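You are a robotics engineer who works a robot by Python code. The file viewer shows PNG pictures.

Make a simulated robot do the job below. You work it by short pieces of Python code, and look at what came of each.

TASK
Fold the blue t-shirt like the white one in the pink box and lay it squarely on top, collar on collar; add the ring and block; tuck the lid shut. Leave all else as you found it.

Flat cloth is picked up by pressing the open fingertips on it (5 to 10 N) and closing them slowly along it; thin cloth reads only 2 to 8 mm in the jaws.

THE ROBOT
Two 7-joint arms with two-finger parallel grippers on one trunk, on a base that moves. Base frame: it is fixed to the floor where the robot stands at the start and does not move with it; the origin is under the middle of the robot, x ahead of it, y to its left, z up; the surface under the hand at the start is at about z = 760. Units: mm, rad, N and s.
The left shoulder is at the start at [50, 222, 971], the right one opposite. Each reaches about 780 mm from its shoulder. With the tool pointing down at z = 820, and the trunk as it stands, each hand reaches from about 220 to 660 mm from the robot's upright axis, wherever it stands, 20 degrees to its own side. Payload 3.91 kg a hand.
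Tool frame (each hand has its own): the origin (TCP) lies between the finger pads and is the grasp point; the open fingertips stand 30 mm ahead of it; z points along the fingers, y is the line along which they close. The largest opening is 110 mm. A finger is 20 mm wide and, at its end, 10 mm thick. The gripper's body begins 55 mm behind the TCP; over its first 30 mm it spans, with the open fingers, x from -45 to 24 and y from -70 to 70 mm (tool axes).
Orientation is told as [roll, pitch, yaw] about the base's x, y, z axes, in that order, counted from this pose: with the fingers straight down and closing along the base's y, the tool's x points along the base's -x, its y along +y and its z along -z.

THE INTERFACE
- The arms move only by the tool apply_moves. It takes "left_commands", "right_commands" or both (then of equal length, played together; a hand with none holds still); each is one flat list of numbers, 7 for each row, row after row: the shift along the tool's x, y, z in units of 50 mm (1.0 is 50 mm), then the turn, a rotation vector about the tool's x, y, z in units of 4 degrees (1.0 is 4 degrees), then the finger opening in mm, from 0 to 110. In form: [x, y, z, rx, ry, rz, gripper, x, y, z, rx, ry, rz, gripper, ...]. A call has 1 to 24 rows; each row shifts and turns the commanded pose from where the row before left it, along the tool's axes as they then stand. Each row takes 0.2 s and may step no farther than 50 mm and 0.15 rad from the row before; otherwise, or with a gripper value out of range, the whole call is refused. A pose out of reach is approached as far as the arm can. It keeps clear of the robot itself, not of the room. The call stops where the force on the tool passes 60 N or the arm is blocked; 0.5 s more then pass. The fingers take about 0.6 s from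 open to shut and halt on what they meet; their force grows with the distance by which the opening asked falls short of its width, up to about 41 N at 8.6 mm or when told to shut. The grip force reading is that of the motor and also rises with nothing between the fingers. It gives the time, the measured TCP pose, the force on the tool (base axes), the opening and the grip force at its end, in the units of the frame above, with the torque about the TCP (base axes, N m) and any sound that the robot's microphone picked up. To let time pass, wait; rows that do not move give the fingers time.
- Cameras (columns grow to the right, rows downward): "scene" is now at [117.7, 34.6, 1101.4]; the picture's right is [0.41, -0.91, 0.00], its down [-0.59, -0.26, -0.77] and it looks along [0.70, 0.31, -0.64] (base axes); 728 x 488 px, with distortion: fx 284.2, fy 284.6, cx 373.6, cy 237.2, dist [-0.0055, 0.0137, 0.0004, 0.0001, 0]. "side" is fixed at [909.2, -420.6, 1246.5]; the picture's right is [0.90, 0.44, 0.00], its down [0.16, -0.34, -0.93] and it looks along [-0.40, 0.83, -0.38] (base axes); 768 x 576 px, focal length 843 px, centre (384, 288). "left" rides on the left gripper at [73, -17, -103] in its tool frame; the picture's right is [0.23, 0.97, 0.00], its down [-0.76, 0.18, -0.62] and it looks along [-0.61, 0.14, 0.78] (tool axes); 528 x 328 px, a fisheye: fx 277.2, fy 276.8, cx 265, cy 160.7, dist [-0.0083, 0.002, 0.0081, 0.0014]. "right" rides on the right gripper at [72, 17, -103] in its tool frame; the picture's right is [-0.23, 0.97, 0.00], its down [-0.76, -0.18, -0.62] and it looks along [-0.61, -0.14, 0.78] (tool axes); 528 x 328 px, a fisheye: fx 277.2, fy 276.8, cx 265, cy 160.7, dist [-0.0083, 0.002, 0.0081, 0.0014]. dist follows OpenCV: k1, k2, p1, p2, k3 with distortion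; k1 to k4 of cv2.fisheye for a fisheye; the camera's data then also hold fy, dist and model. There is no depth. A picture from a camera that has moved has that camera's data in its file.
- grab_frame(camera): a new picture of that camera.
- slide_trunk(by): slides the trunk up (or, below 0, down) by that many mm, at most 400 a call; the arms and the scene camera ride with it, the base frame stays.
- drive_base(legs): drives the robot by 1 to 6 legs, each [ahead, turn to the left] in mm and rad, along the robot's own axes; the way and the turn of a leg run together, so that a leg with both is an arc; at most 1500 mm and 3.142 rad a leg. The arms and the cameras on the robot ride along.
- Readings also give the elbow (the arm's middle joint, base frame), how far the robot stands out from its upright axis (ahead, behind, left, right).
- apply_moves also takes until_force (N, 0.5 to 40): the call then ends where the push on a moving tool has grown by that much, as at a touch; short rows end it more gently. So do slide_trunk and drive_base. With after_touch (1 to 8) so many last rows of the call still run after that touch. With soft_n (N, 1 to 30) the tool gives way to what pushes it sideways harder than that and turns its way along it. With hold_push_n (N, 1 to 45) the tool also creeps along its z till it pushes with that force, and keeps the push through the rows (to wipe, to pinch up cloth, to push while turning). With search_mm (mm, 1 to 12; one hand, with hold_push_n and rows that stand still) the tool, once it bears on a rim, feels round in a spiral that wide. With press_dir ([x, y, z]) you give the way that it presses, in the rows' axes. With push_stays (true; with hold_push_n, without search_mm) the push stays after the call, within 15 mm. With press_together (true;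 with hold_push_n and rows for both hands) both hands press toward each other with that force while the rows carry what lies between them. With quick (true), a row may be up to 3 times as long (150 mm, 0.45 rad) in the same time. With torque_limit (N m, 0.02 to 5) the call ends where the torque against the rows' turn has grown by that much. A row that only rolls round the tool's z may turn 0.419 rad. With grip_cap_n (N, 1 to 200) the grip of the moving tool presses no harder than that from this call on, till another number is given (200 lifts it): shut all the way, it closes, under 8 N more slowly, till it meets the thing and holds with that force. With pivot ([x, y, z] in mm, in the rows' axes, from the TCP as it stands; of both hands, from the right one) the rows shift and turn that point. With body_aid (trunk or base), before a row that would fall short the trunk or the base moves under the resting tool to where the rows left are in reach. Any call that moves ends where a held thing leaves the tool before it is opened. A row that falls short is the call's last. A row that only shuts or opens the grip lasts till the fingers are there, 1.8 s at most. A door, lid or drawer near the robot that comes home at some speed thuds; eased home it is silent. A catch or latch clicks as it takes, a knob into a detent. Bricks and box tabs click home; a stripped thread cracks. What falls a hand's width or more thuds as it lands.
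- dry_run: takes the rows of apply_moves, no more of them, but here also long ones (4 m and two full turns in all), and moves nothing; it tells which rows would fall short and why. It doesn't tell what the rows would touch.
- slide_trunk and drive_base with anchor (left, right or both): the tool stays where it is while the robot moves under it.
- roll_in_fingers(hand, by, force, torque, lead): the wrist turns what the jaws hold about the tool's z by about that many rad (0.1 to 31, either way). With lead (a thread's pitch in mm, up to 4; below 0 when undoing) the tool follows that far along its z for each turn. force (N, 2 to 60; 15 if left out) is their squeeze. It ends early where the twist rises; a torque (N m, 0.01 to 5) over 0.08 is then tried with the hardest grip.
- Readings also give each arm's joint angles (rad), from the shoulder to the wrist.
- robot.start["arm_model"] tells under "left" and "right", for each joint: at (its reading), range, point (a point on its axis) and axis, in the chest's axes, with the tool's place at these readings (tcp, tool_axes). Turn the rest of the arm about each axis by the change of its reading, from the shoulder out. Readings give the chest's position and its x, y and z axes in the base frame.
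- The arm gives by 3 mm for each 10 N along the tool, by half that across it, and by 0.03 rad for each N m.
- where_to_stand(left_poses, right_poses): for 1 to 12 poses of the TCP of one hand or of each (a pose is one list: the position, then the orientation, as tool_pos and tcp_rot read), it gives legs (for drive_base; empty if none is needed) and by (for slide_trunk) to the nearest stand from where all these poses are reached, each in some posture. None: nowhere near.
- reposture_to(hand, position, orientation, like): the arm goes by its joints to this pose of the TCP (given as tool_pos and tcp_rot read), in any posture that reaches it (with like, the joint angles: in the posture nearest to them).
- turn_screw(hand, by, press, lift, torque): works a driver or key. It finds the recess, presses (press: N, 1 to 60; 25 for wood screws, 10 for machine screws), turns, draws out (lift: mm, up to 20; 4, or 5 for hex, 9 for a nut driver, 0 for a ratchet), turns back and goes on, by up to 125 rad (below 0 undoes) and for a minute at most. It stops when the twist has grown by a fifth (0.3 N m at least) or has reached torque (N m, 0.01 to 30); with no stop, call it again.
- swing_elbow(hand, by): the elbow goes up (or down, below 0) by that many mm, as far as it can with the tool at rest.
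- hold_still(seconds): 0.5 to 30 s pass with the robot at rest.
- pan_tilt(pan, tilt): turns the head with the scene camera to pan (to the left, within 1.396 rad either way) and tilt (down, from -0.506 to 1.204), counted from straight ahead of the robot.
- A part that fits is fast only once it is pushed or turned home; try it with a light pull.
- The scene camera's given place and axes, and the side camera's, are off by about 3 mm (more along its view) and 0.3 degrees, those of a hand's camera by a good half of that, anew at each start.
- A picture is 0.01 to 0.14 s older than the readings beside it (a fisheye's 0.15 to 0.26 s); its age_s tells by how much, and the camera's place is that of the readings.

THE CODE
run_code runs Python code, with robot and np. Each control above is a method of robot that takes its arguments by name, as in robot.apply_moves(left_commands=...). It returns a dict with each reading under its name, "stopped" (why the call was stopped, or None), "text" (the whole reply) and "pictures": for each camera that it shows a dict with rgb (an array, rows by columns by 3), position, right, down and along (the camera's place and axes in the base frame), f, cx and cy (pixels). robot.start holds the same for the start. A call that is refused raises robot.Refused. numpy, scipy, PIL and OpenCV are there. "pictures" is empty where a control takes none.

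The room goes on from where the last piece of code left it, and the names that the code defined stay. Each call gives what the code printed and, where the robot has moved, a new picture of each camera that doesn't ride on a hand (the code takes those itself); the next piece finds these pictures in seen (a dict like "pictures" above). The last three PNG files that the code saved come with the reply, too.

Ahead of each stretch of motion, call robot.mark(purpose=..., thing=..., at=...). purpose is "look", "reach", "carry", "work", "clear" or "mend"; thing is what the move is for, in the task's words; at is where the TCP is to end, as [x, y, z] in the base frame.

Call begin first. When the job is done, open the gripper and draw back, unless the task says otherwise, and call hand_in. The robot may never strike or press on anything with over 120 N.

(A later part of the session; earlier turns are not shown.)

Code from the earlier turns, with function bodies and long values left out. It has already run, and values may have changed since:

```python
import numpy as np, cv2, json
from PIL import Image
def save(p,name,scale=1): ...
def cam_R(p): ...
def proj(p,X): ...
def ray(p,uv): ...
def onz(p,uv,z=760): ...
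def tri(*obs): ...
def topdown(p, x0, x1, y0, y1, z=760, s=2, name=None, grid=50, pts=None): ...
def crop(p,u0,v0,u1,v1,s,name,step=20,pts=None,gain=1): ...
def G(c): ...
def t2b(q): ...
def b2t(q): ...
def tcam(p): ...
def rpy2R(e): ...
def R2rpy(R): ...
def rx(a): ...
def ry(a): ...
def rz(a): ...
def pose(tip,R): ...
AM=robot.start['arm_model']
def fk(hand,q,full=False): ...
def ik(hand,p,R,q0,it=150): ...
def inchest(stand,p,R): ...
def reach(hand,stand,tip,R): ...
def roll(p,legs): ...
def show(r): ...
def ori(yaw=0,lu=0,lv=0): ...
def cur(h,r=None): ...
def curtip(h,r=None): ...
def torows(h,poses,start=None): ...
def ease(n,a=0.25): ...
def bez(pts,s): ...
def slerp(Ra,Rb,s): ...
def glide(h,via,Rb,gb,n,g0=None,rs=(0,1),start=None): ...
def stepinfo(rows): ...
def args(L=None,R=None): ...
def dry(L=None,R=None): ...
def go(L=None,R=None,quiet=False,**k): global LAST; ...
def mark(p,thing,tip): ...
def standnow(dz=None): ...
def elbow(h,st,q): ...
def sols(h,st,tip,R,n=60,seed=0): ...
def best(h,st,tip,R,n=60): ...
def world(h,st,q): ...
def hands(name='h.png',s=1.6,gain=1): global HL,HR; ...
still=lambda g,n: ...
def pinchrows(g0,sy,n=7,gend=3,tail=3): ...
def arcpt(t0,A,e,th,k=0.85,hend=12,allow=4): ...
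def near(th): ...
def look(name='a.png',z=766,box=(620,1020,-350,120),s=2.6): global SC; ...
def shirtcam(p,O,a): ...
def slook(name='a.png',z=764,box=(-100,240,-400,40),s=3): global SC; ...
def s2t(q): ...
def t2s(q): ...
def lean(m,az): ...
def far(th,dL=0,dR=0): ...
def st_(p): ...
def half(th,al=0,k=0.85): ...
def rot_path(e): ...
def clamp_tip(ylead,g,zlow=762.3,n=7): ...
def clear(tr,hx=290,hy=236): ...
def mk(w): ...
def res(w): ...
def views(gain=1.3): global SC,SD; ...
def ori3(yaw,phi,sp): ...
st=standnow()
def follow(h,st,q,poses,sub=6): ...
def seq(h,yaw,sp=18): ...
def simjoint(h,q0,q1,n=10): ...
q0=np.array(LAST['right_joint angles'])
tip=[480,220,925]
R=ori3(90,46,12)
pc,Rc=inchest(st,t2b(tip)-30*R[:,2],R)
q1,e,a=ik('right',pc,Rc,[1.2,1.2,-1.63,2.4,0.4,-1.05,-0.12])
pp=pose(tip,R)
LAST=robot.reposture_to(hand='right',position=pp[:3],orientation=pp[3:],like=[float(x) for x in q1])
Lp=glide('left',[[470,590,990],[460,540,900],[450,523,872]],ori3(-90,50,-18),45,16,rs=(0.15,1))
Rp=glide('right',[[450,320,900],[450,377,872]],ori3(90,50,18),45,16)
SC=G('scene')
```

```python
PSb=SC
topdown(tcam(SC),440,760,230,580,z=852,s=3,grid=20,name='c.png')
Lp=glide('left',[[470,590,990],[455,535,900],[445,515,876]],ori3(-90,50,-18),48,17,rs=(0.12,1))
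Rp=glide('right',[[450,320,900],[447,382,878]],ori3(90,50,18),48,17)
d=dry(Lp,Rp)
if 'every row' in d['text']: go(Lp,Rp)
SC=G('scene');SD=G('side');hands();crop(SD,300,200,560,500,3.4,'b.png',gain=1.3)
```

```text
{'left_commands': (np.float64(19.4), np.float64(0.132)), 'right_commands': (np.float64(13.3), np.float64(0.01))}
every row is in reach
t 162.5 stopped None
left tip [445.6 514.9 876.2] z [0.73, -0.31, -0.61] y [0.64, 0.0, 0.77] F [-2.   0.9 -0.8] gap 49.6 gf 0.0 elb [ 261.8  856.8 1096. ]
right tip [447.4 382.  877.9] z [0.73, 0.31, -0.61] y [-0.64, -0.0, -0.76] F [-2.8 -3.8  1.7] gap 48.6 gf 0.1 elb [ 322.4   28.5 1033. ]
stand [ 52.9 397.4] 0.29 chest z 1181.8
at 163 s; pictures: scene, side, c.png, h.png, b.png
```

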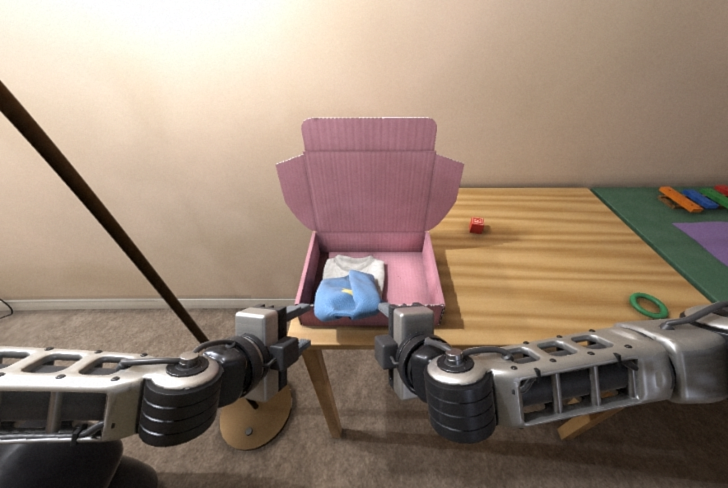

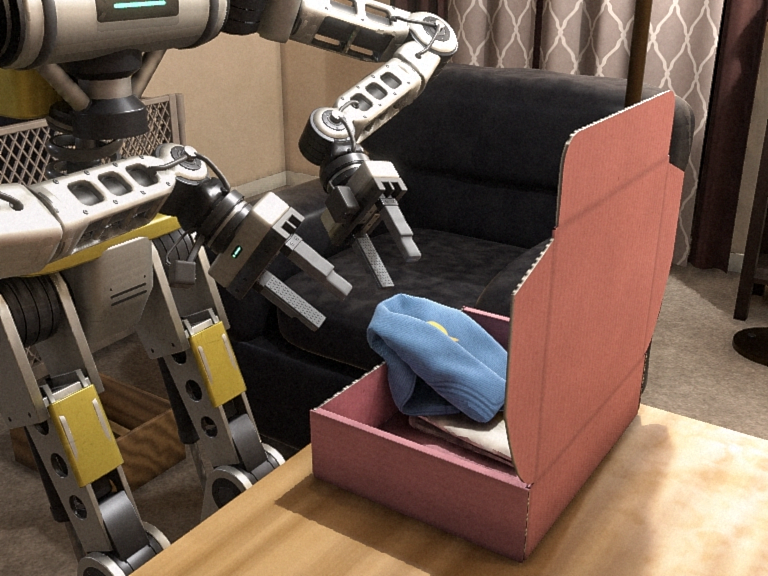

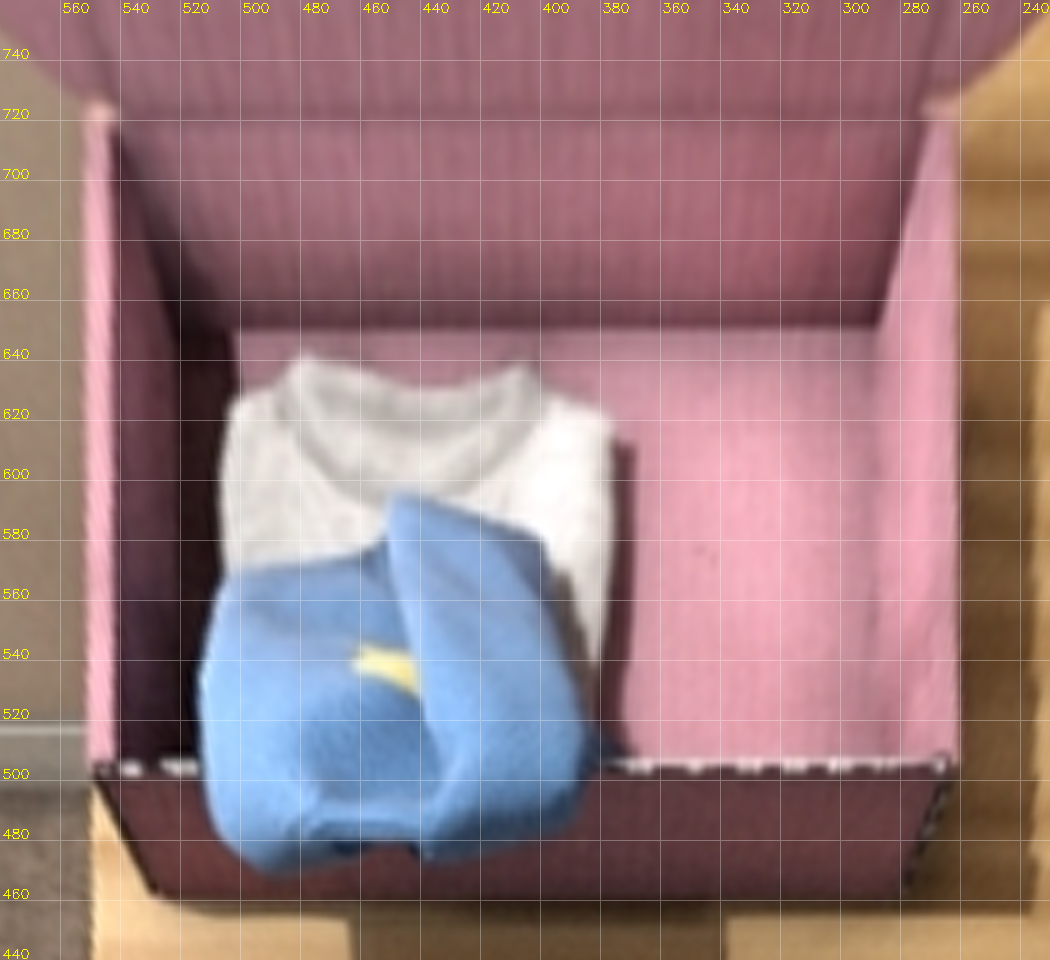

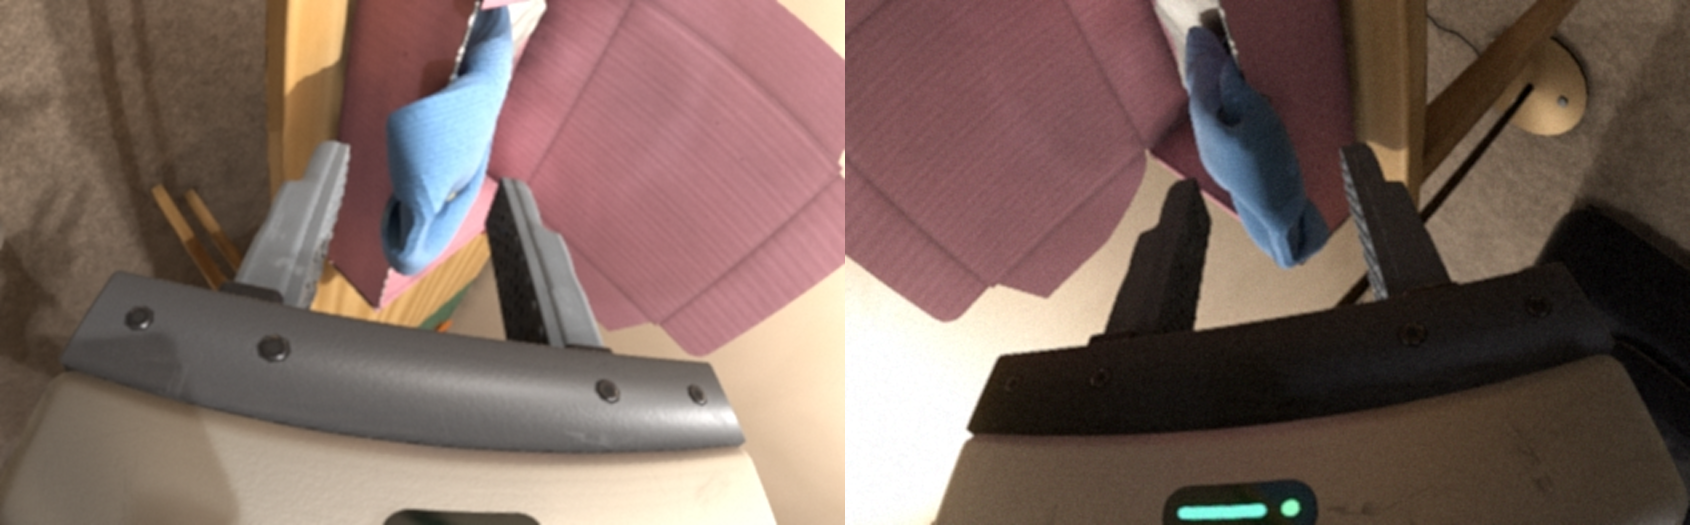

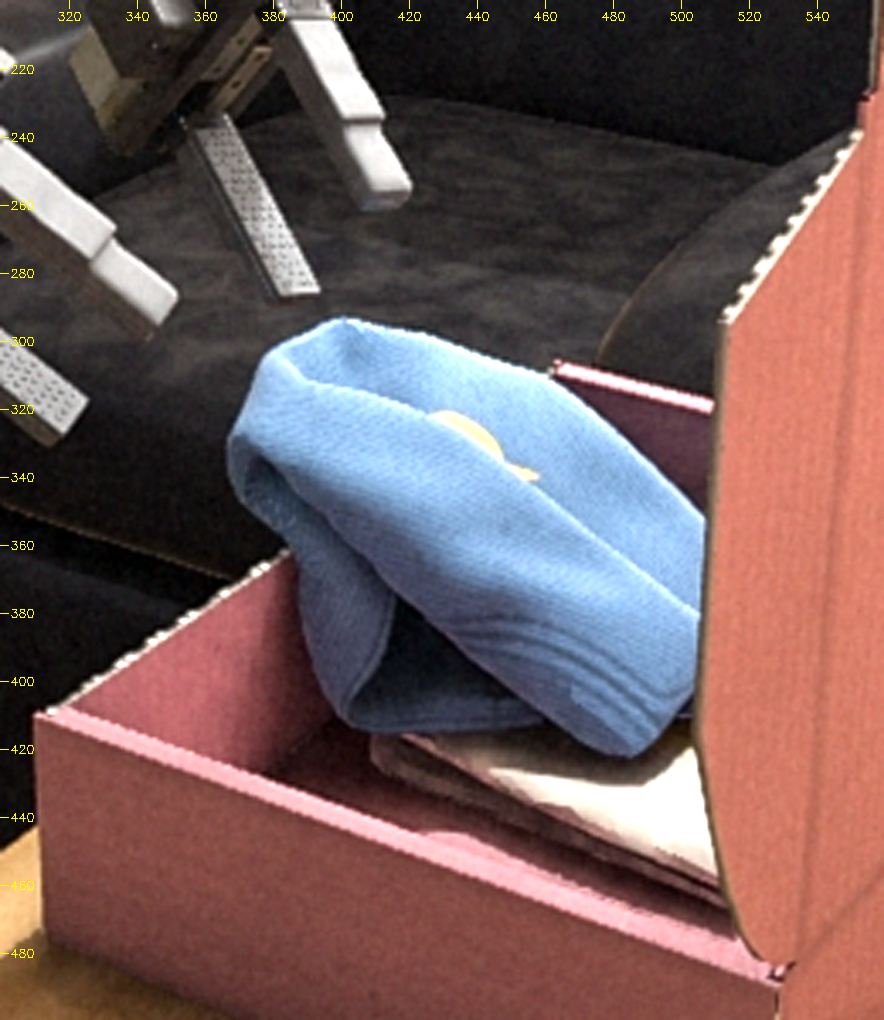

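```python
cR,e1=tri((tcam(SD),(371,338)),(tcam(HR),(241,79)),(tcam(PSb),(377,311)));print(cR,e1)
cL,e2=tri((tcam(HL),(243,76)),(tcam(PSb),(319,318)));print(cL,e2)
print('wall check',tri((tcam(HL),(238,191)),(tcam(SD),(310.5,410))),tri((tcam(PSb),(444,304)),(tcam(SD),(310.5,410))))
def ortho(p,vv,u0=440,u1=560,z0=800,z1=900,s=6):
    us=np.arange(u0,u1,1/s);zs=np.arange(z1,z0,-1/s);ZZ,UU=np.meshgrid(zs,us,indexing='ij')
    uv=proj(tcam(p),np.c_[UU.ravel(),np.full(UU.size,vv),ZZ.ravel()]).reshape(UU.shape+(2,)).astype(np.float32)
    im=np.ascontiguousarray(cv2.remap(p['rgb'],uv[...,0],uv[...,1],cv2.INTER_CUBIC));ov=im.copy()
    for u in range(u0,u1,10):cv2.line(ov,(int((u-u0)*s),0),(int((u-u0)*s),im.shape[0]),(255,255,255),1)
    for z in range(z0,z1,10):cv2.line(ov,(0,int((z1-z)*s)),(im.shape[1],int((z1-z)*s)),(255,255,255),1)
    im=cv2.addWeighted(ov,.25,im,.75,0)
    for u in range(u0,u1,20):cv2.putText(im,str(u),(int((u-u0)*s)+2,12),0,.45,(255,255,0),1)
    for z in range(z0,z1,20):cv2.putText(im,str(z),(2,int((z1-z)*s)-2),0,.45,(255,255,0),1)
    return im
Image.fromarray(np.hstack([ortho(HL,505),np.clip(ortho(HR,392)*1.5,0,255).astype(np.uint8)])).save('a.png')
```

```text
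[489.2 388.7 857.4] [3.6, 4.7, 3.1]
[479.5 499.2 834.4] [5.8, 5.8]
wall check (array([510.8, 260.9, 832.8]), [3.7, 3.7]) (array([513.8, 256.3, 838.6]), [2.9, 2.9])
at 163 s; pictures: a.png
```

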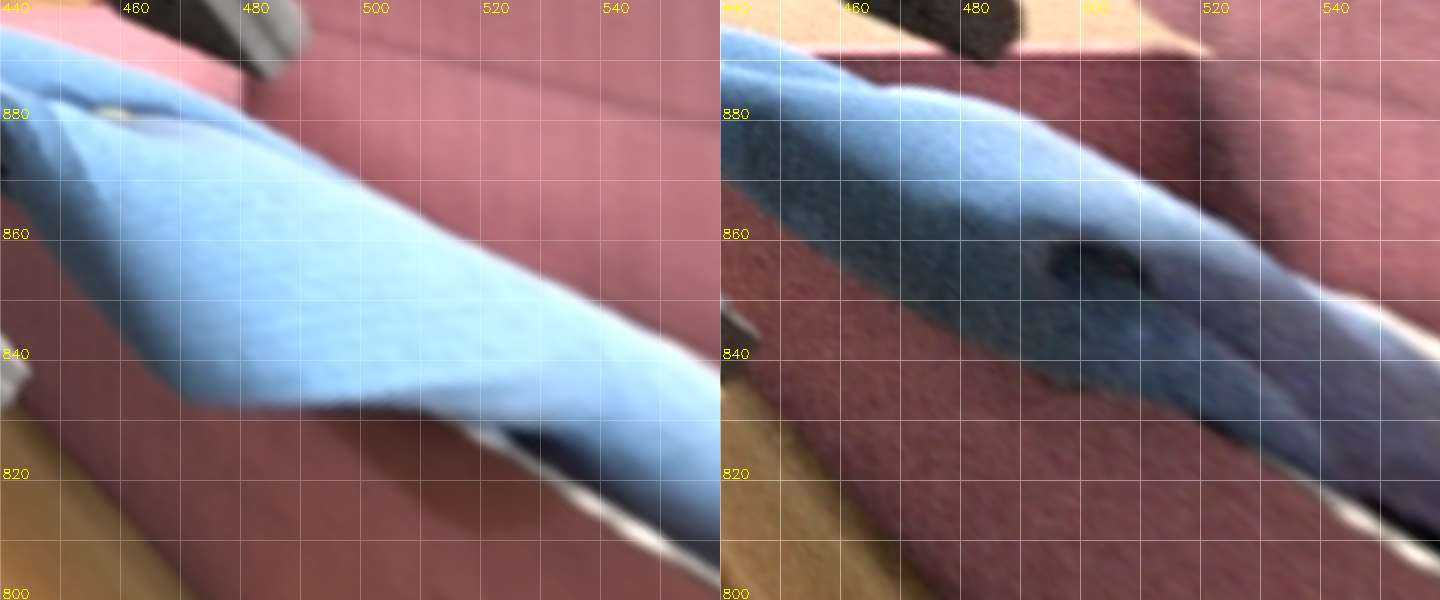

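```python
RLc=ori3(-90,68,-17);RRc=ori3(90,63,17)
tLc=np.array([490,491,843.]);tRc=np.array([503,404,849.5])
Lp=glide('left',[tLc-b2t(RLc[:,2])*38,tLc],RLc,58,9,rs=(0,.7))
Rp=glide('right',[tRc-b2t(RRc[:,2])*38,tRc],RRc,48,9,rs=(0,.7))
d=dry(Lp,Rp)
if 'every row' in d['text']: go(Lp,Rp)
SC=G('scene');SD=G('side');hands(gain=1.2);crop(SD,300,200,560,500,3.4,'b.png',gain=1.3);crop(SC,270,220,440,370,6,'a.png')
```

```text
{'left_commands': (np.float64(9.6), np.float64(0.067)), 'right_commands': (np.float64(9.9), np.float64(0.049))}
every row is in reach
t 164.8 stopped None
left tip [489.8 490.6 843.1] z [0.89, -0.29, -0.36] y [0.37, -0.0, 0.93] F [-3.1 -0.7  0.4] gap 58.7 gf 0.1 elb [ 276.9  817.6 1041. ]
right tip [502.7 404.1 849.6] z [0.85, 0.3, -0.43] y [-0.45, 0.0, -0.89] F [-2.8  1.2 -2.7] gap 48.6 gf 0.1 elb [ 324.9   58.2 1011. ]
stand [ 52.9 397.4] 0.29 chest z 1180.4
at 165 s; pictures: scene, side, h.png, b.png, a.png
```

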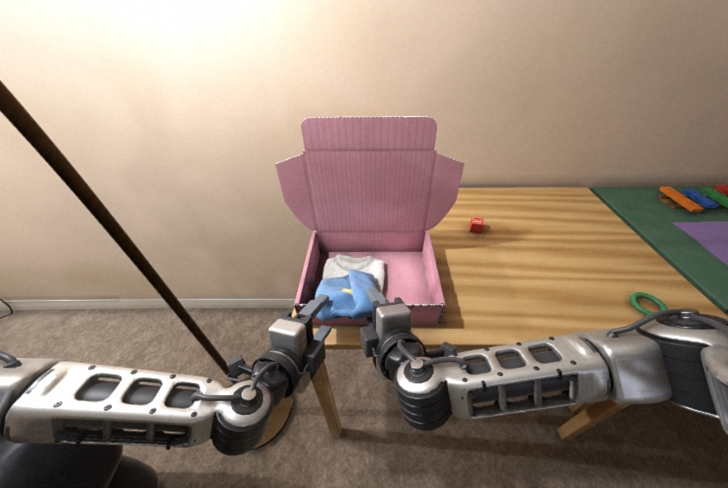

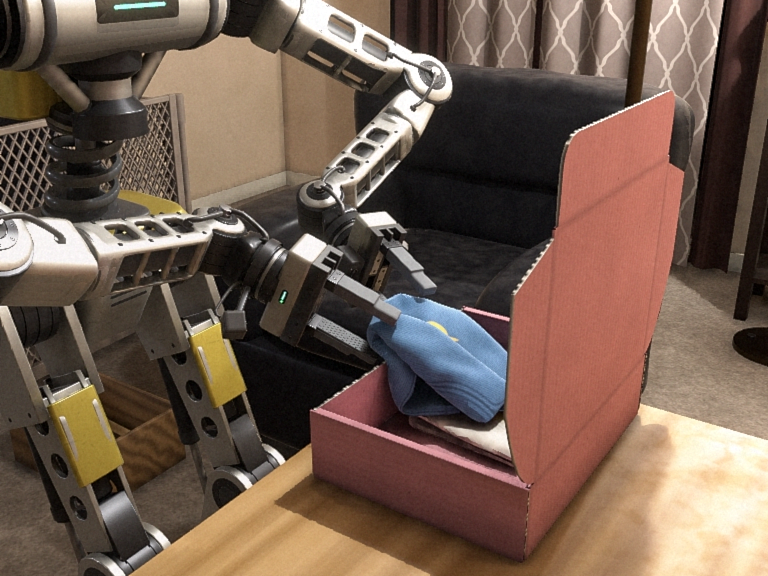

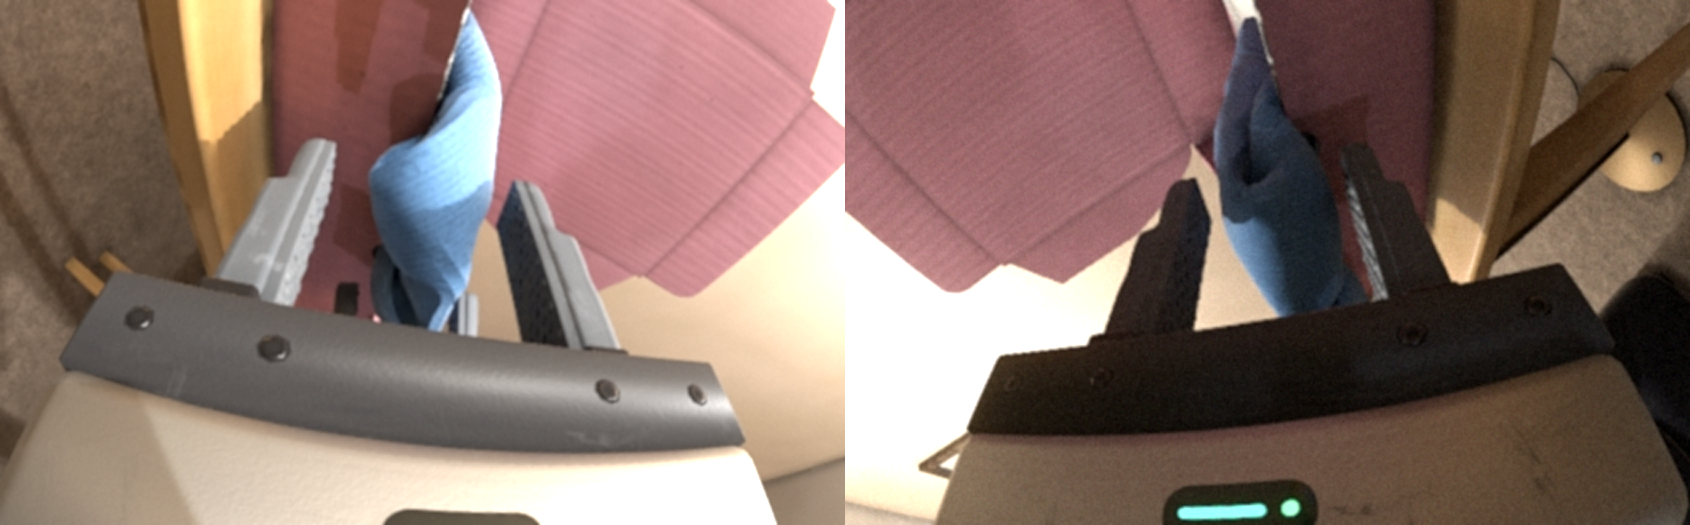

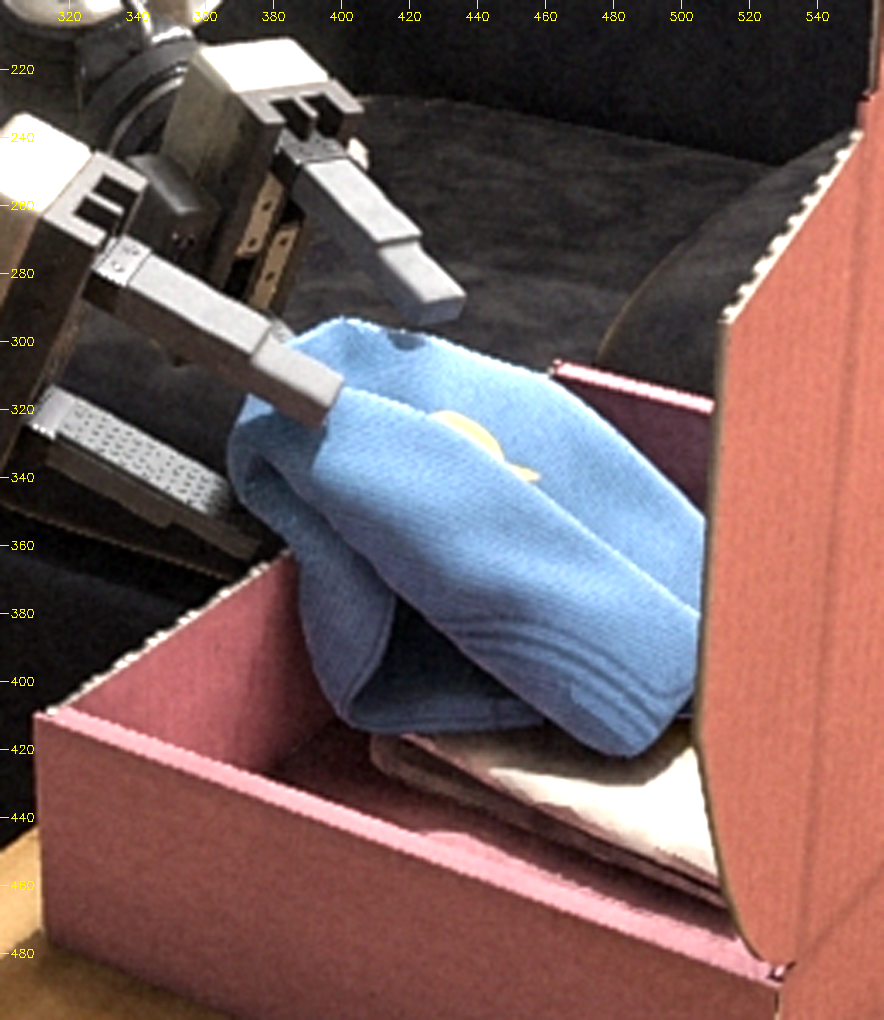

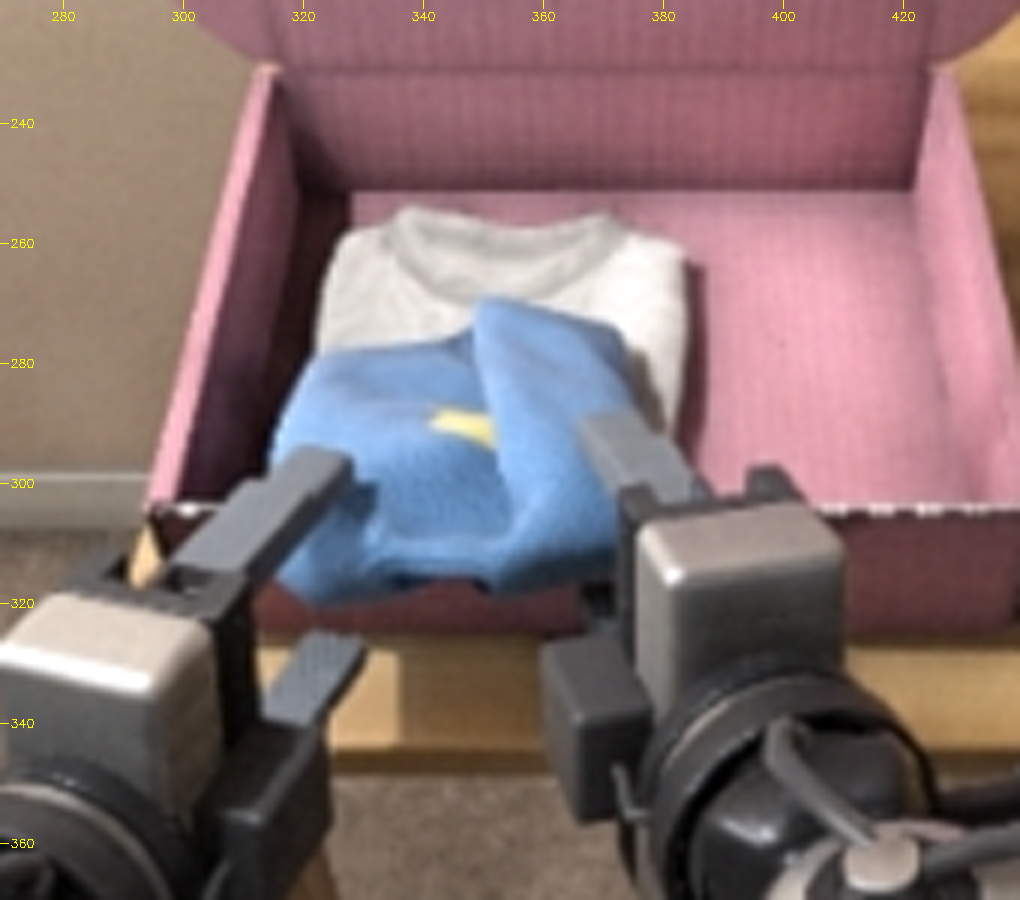

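```python
Lp=[(tLc+[2*s,1*s,5*s],RLc,58*(1-s)) for s in np.arange(1,8)/7];Rp=[(tRc+[0,-1*s,2*s],RRc,48*(1-s)) for s in np.arange(1,8)/7]
go(Lp+[Lp[-1]]*3,Rp+[Rp[-1]]*3)
if min(LAST['left_finger_gap'],LAST['right_finger_gap'])>2:
    Lp=glide('left',[[495,497,890],[530,502,930]],ori3(-90,50,-15),0,10,g0=0);Rp=glide('right',[[500,400,890],[532,398,930]],ori3(90,50,15),0,10,g0=0)
    d=dry(Lp,Rp)
    if 'every row' in d['text']: go(Lp,Rp)
SC=G('scene');SD=G('side');hands(gain=1.2);crop(SD,300,200,560,500,3.4,'b.png',gain=1.3);crop(SC,270,200,440,350,6,'a.png')
```

```text
t 176.9 stopped None
left tip [491.9 492.4 847.7] z [0.89, -0.29, -0.36] y [0.37, -0.0, 0.93] F [-3.  -1.  -0.1] gap 5.1 gf 38.4 elb [ 276.6  819.6 1044. ]
right tip [503.5 402.9 851.7] z [0.85, 0.29, -0.44] y [-0.46, -0.0, -0.89] F [-4.2 -0.2 -1.1] gap 7.7 gf 7.6 elb [ 326.1   57.4 1013. ]
stand [ 53.  397.4] 0.29 chest z 1180.5
{'left_commands': (np.float64(13.6), np.float64(0.042)), 'right_commands': (np.float64(12.3), np.float64(0.03))}
every row is in reach
t 179.4 stopped None
left tip [530.6 502.1 930.3] z [0.74, -0.26, -0.62] y [0.65, -0.0, 0.76] F [-2.8 -1.6 -0.2] gap 4.9 gf 37.7 elb [ 303.7  833.8 1130. ]
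right tip [531.7 398.3 930.6] z [0.74, 0.25, -0.62] y [-0.64, -0.0, -0.77] F [-2.3 -1.7 -1.4] gap 7.7 gf 8.3 elb [ 358.9   54.3 1072. ]
stand [ 52.9 397.4] 0.29 chest z 1181.3
at 180 s; pictures: scene, side, h.png, b.png, a.png
```

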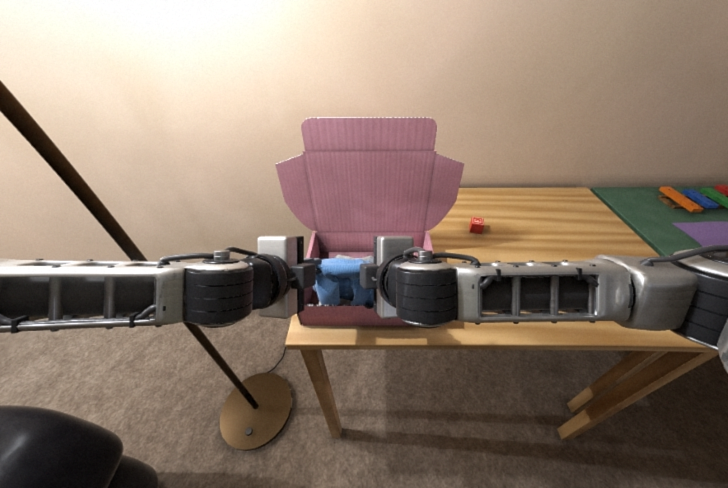

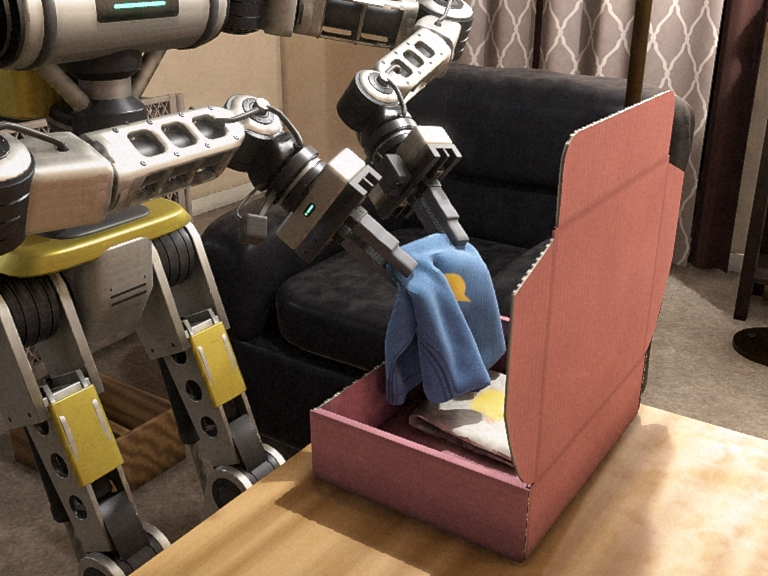

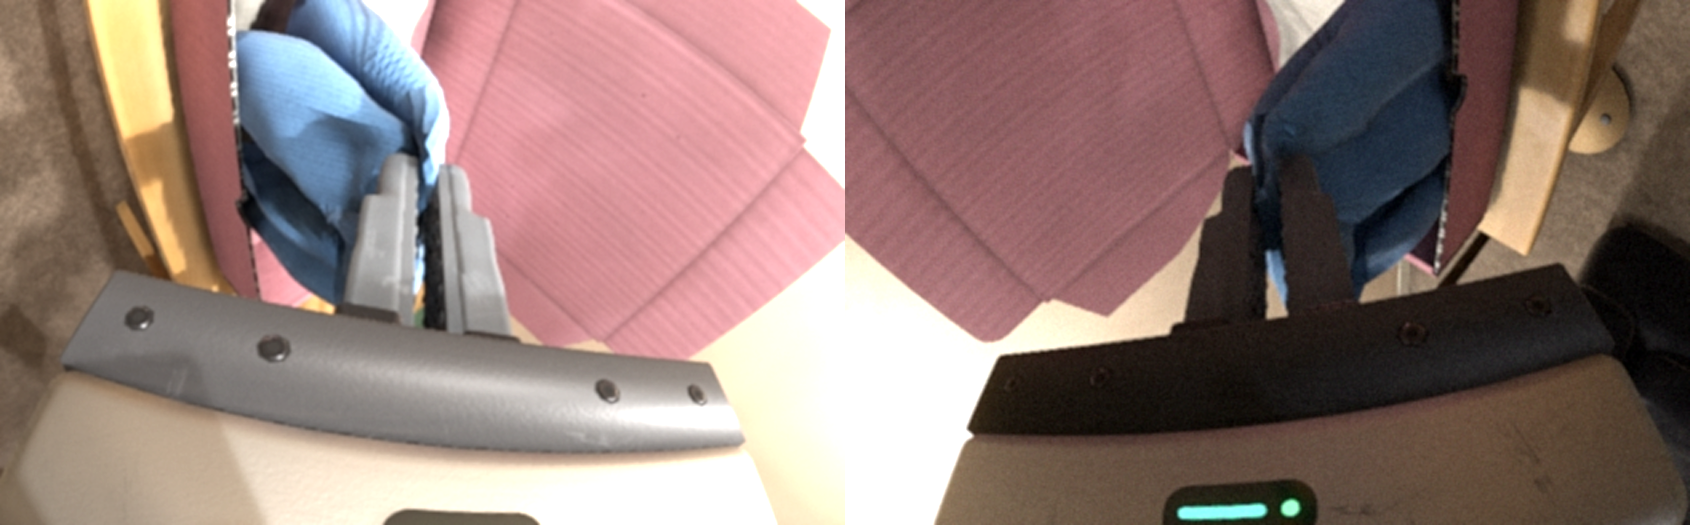

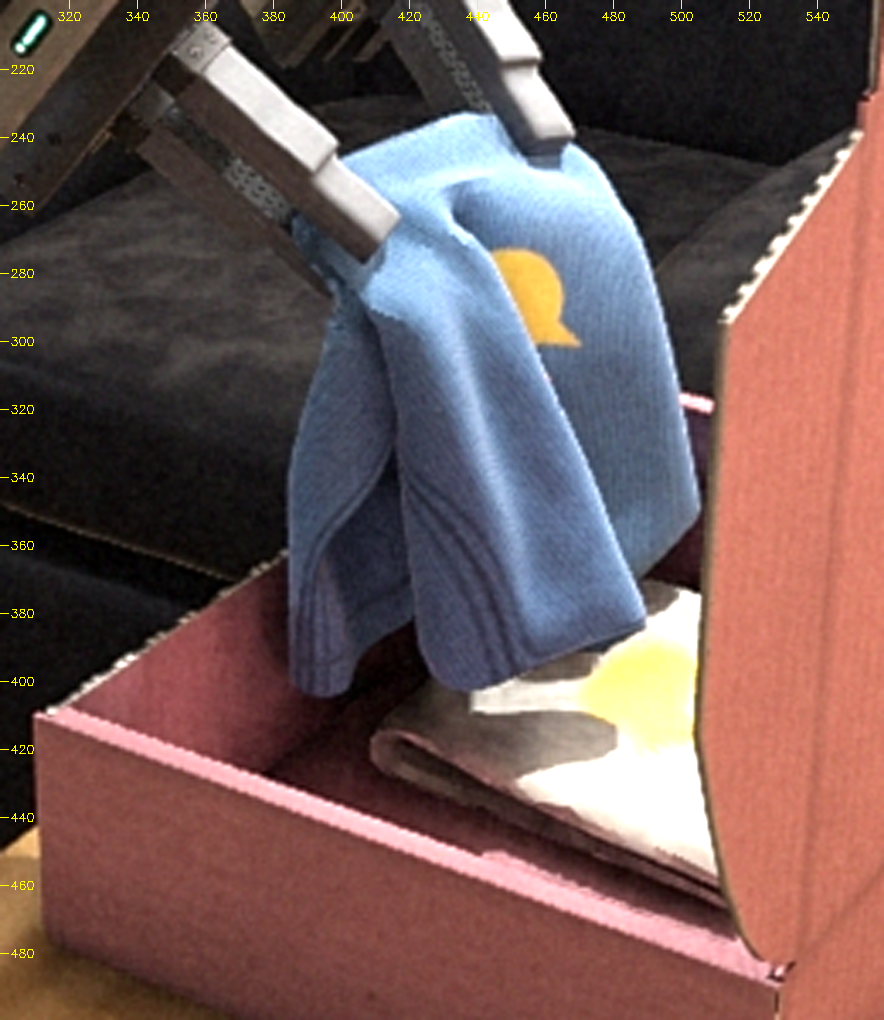

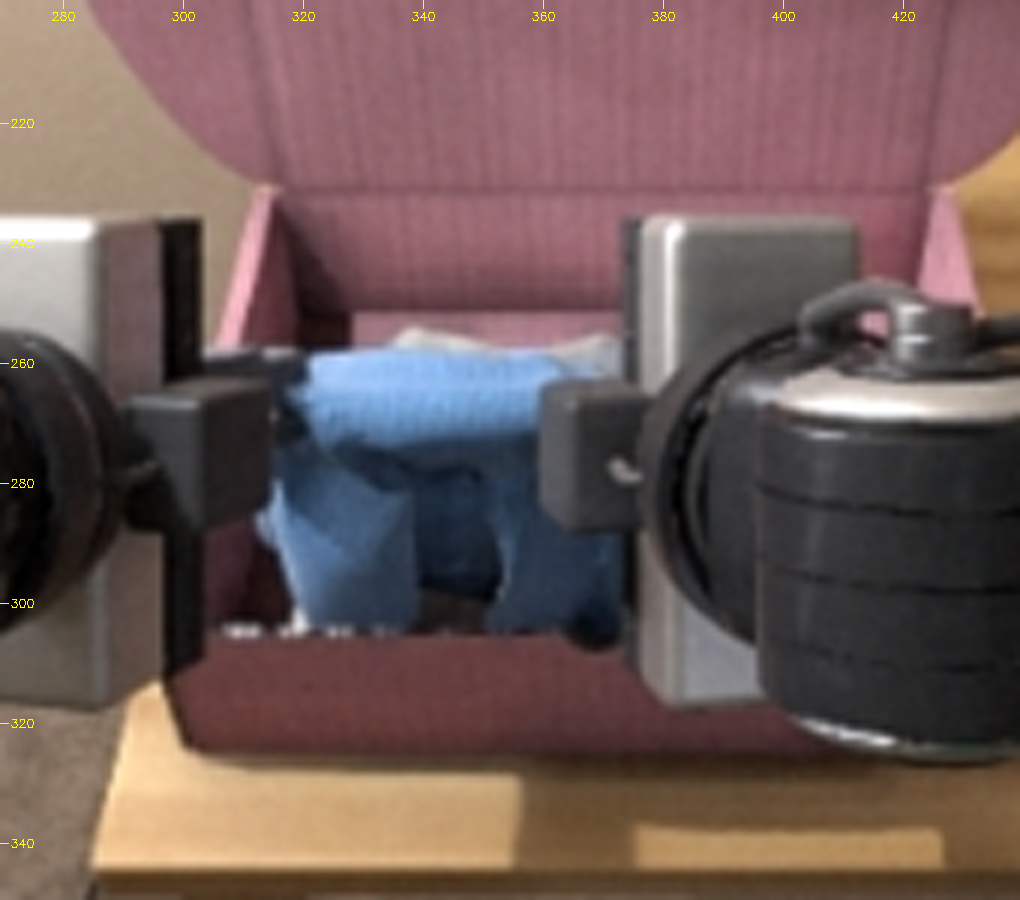

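```python
import inspect
print(LAST.keys())
print(LAST['text'])
SC=G('scene'); SD=G('side')
crop(SC,270,200,470,350,5.5,'a.png')
crop(SD,300,200,560,500,3.4,'b.png',gain=1.3)
hands('c.png',1.3)
```

```text
dict_keys(['stopped', 'text', 'time_s', 'left_tool_pos', 'left_tcp_rot', 'left_wrist_force', 'left_wrist_torque', 'left_finger_gap', 'left_grasp_force', 'left_joint angles', 'left_elbow', 'right_tool_pos', 'right_tcp_rot', 'right_wrist_force', 'right_wrist_torque', 'right_finger_gap', 'right_grasp_force', 'right_joint angles', 'right_elbow', "left joints allow a turn about the tool's z of", "right joints allow a turn about the tool's z of", 'trunk travel left (down, up)', 'robot x, y, heading', 'stands out', 'chest position', 'chest axes', 'head pan, tilt', 'pictures'])
time_s: 179.4
left_tool_pos: [579.0, 428.2, 949.0]
left_tcp_rot: [0.887, -0.171, -1.927]
left_wrist_force: [-3.0, -1.2, -0.2]
left_wrist_torque: [-0.2, -0.23, 0.02]
left_finger_gap: 4.9
left_grasp_force: 37.7
left_joint angles: [1.34, 0.873, -1.77, 2.234, 0.312, -1.052, 0.052]
left_elbow: [425.0, 779.0, 1130.0]
right_tool_pos: [562.2, 310.2, 949.3]
right_tcp_rot: [-0.888, -0.162, 1.618]
right_wrist_force: [-2.5, -1.3, -1.4]
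right_wrist_torque: [0.15, -0.32, 0.26]
right_finger_gap: 7.7
right_grasp_force: 8.3
right_joint angles: [1.161, 0.483, -1.569, 2.079, 0.284, -1.346, 0.01]
right_elbow: [363.0, 0.0, 1072.0]
left joints allow a turn about the tool's z of: [3.84, -4.363]
right joints allow a turn about the tool's z of: [3.316, -4.189]
trunk travel left (down, up): [-423.0, 59.0]
robot x, y, heading: [111.7, 385.0, -0.145]
stands out: [490.0, 290.0, 500.0, 400.0]
chest position: [114.9, 382.3, 1181.3]
chest axes: [[0.9897, -0.1434, 0.0], [0.1434, 0.9897, 0.0], [0.0, 0.0, 1.0]]
head pan, tilt: [-0.002, 0.721]
at 180 s; pictures: a.png, b.png, c.png
```

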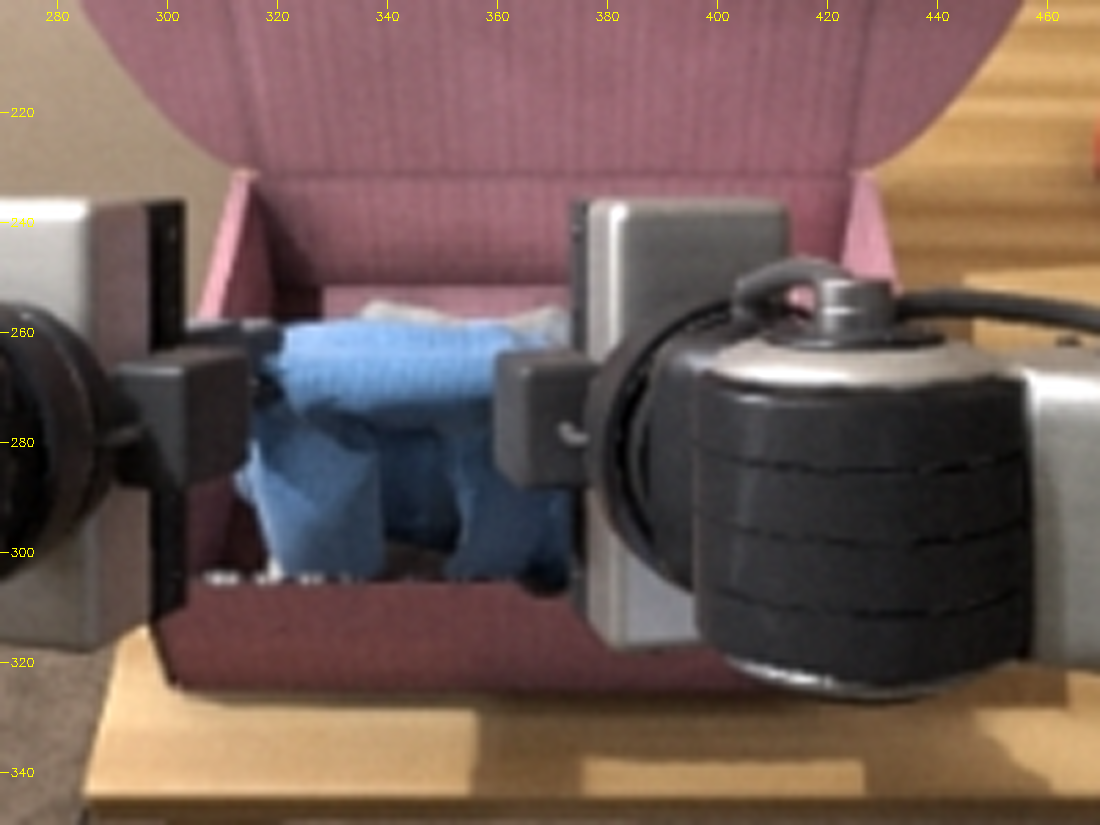

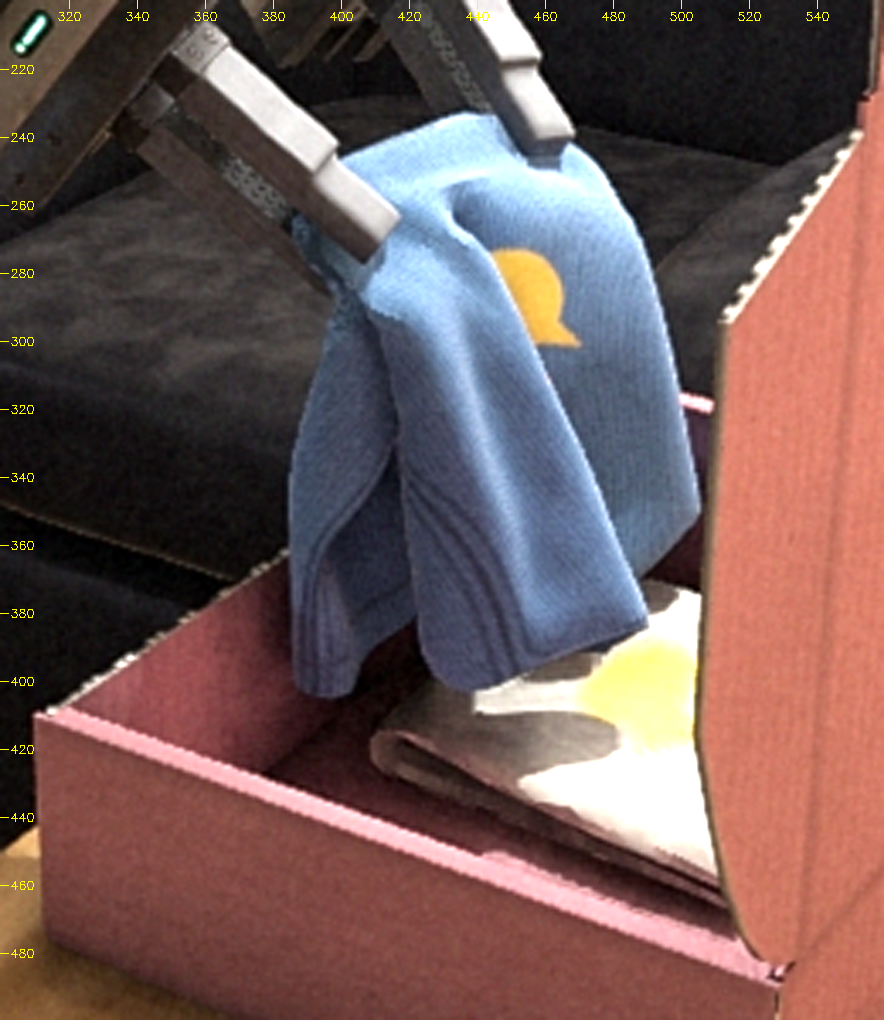

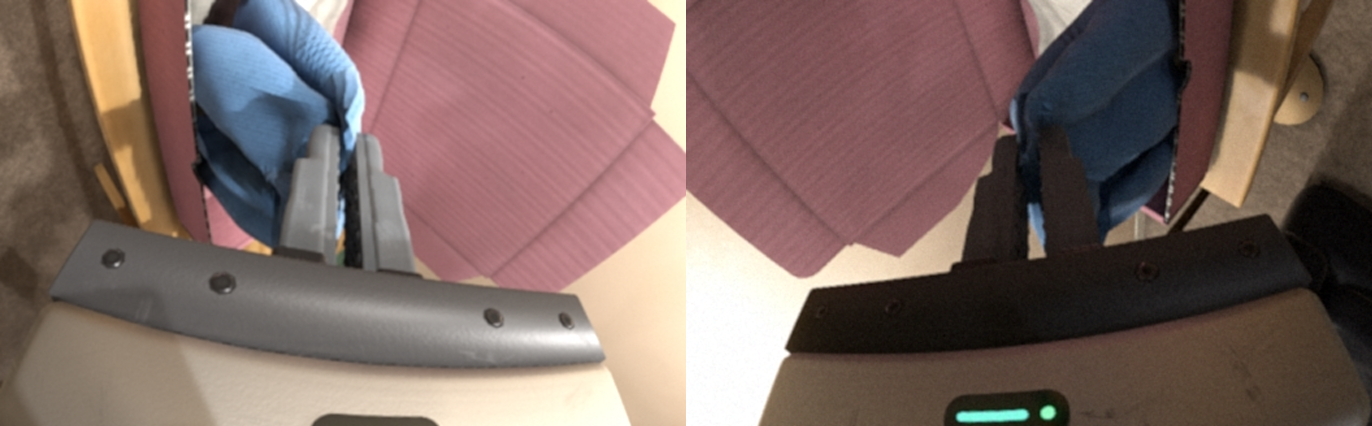

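```python
L=glide('left',[(545,506,975),(600,509,985)],ori3(-90,38,-9),0,10,g0=0)
R=glide('right',[(545,395,975),(600,393,985)],ori3(90,38,9),0,10,g0=0)
d=dry(L,R)
```

```text
{'left_commands': (np.float64(13.2), np.float64(0.031)), 'right_commands': (np.float64(13.1), np.float64(0.031))}
every row is in reach
at 180 s; pictures: scene, side
```

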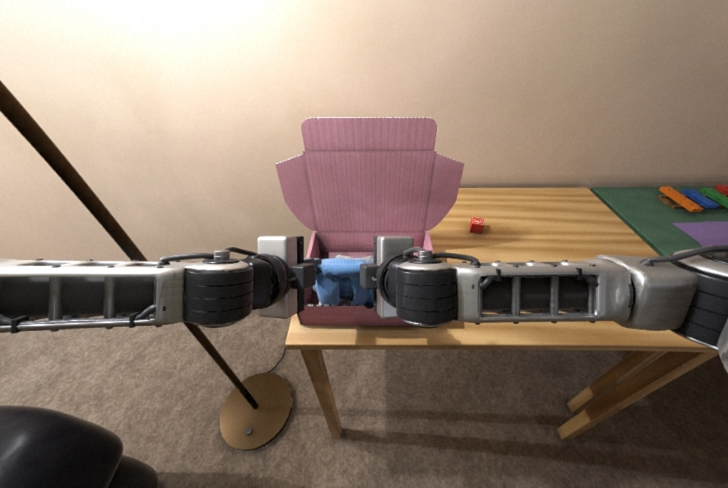

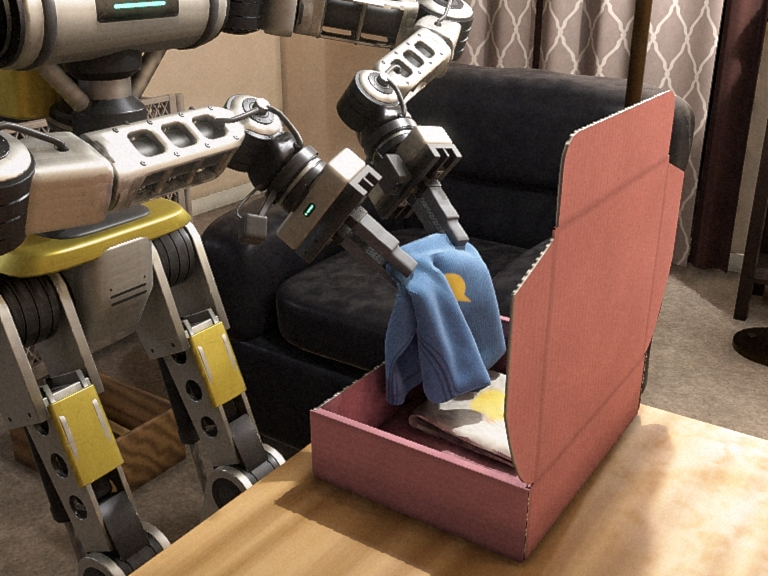

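```python
mark('carry','blue t-shirt',(600,451,985))
r=go(L,R,grip_cap_n=200)
SC=G('scene'); SD=G('side')
crop(SC,270,170,470,330,5.5,'a.png')
crop(SD,330,130,590,450,3.2,'b.png',gain=1.3)
hands('c.png',1.3)
```

```text
t 182.7 stopped None
left tip [599.6 508.6 985.7] z [0.61, -0.15, -0.78] y [0.79, 0.0, 0.62] F [-2.4 -2.5  0.4] gap 4.9 gf 37.5 elb [ 340.1  800.9 1185. ]
right tip [600.6 393.2 984.6] z [0.61, 0.17, -0.77] y [-0.79, -0.0, -0.62] F [-0.2  2.7 -0.3] gap 7.5 gf 7.3 elb [ 385.1   81.5 1122. ]
stand [ 52.9 397.4] 0.29 chest z 1181.4
at 184 s; pictures: scene, side, a.png, b.png, c.png
```

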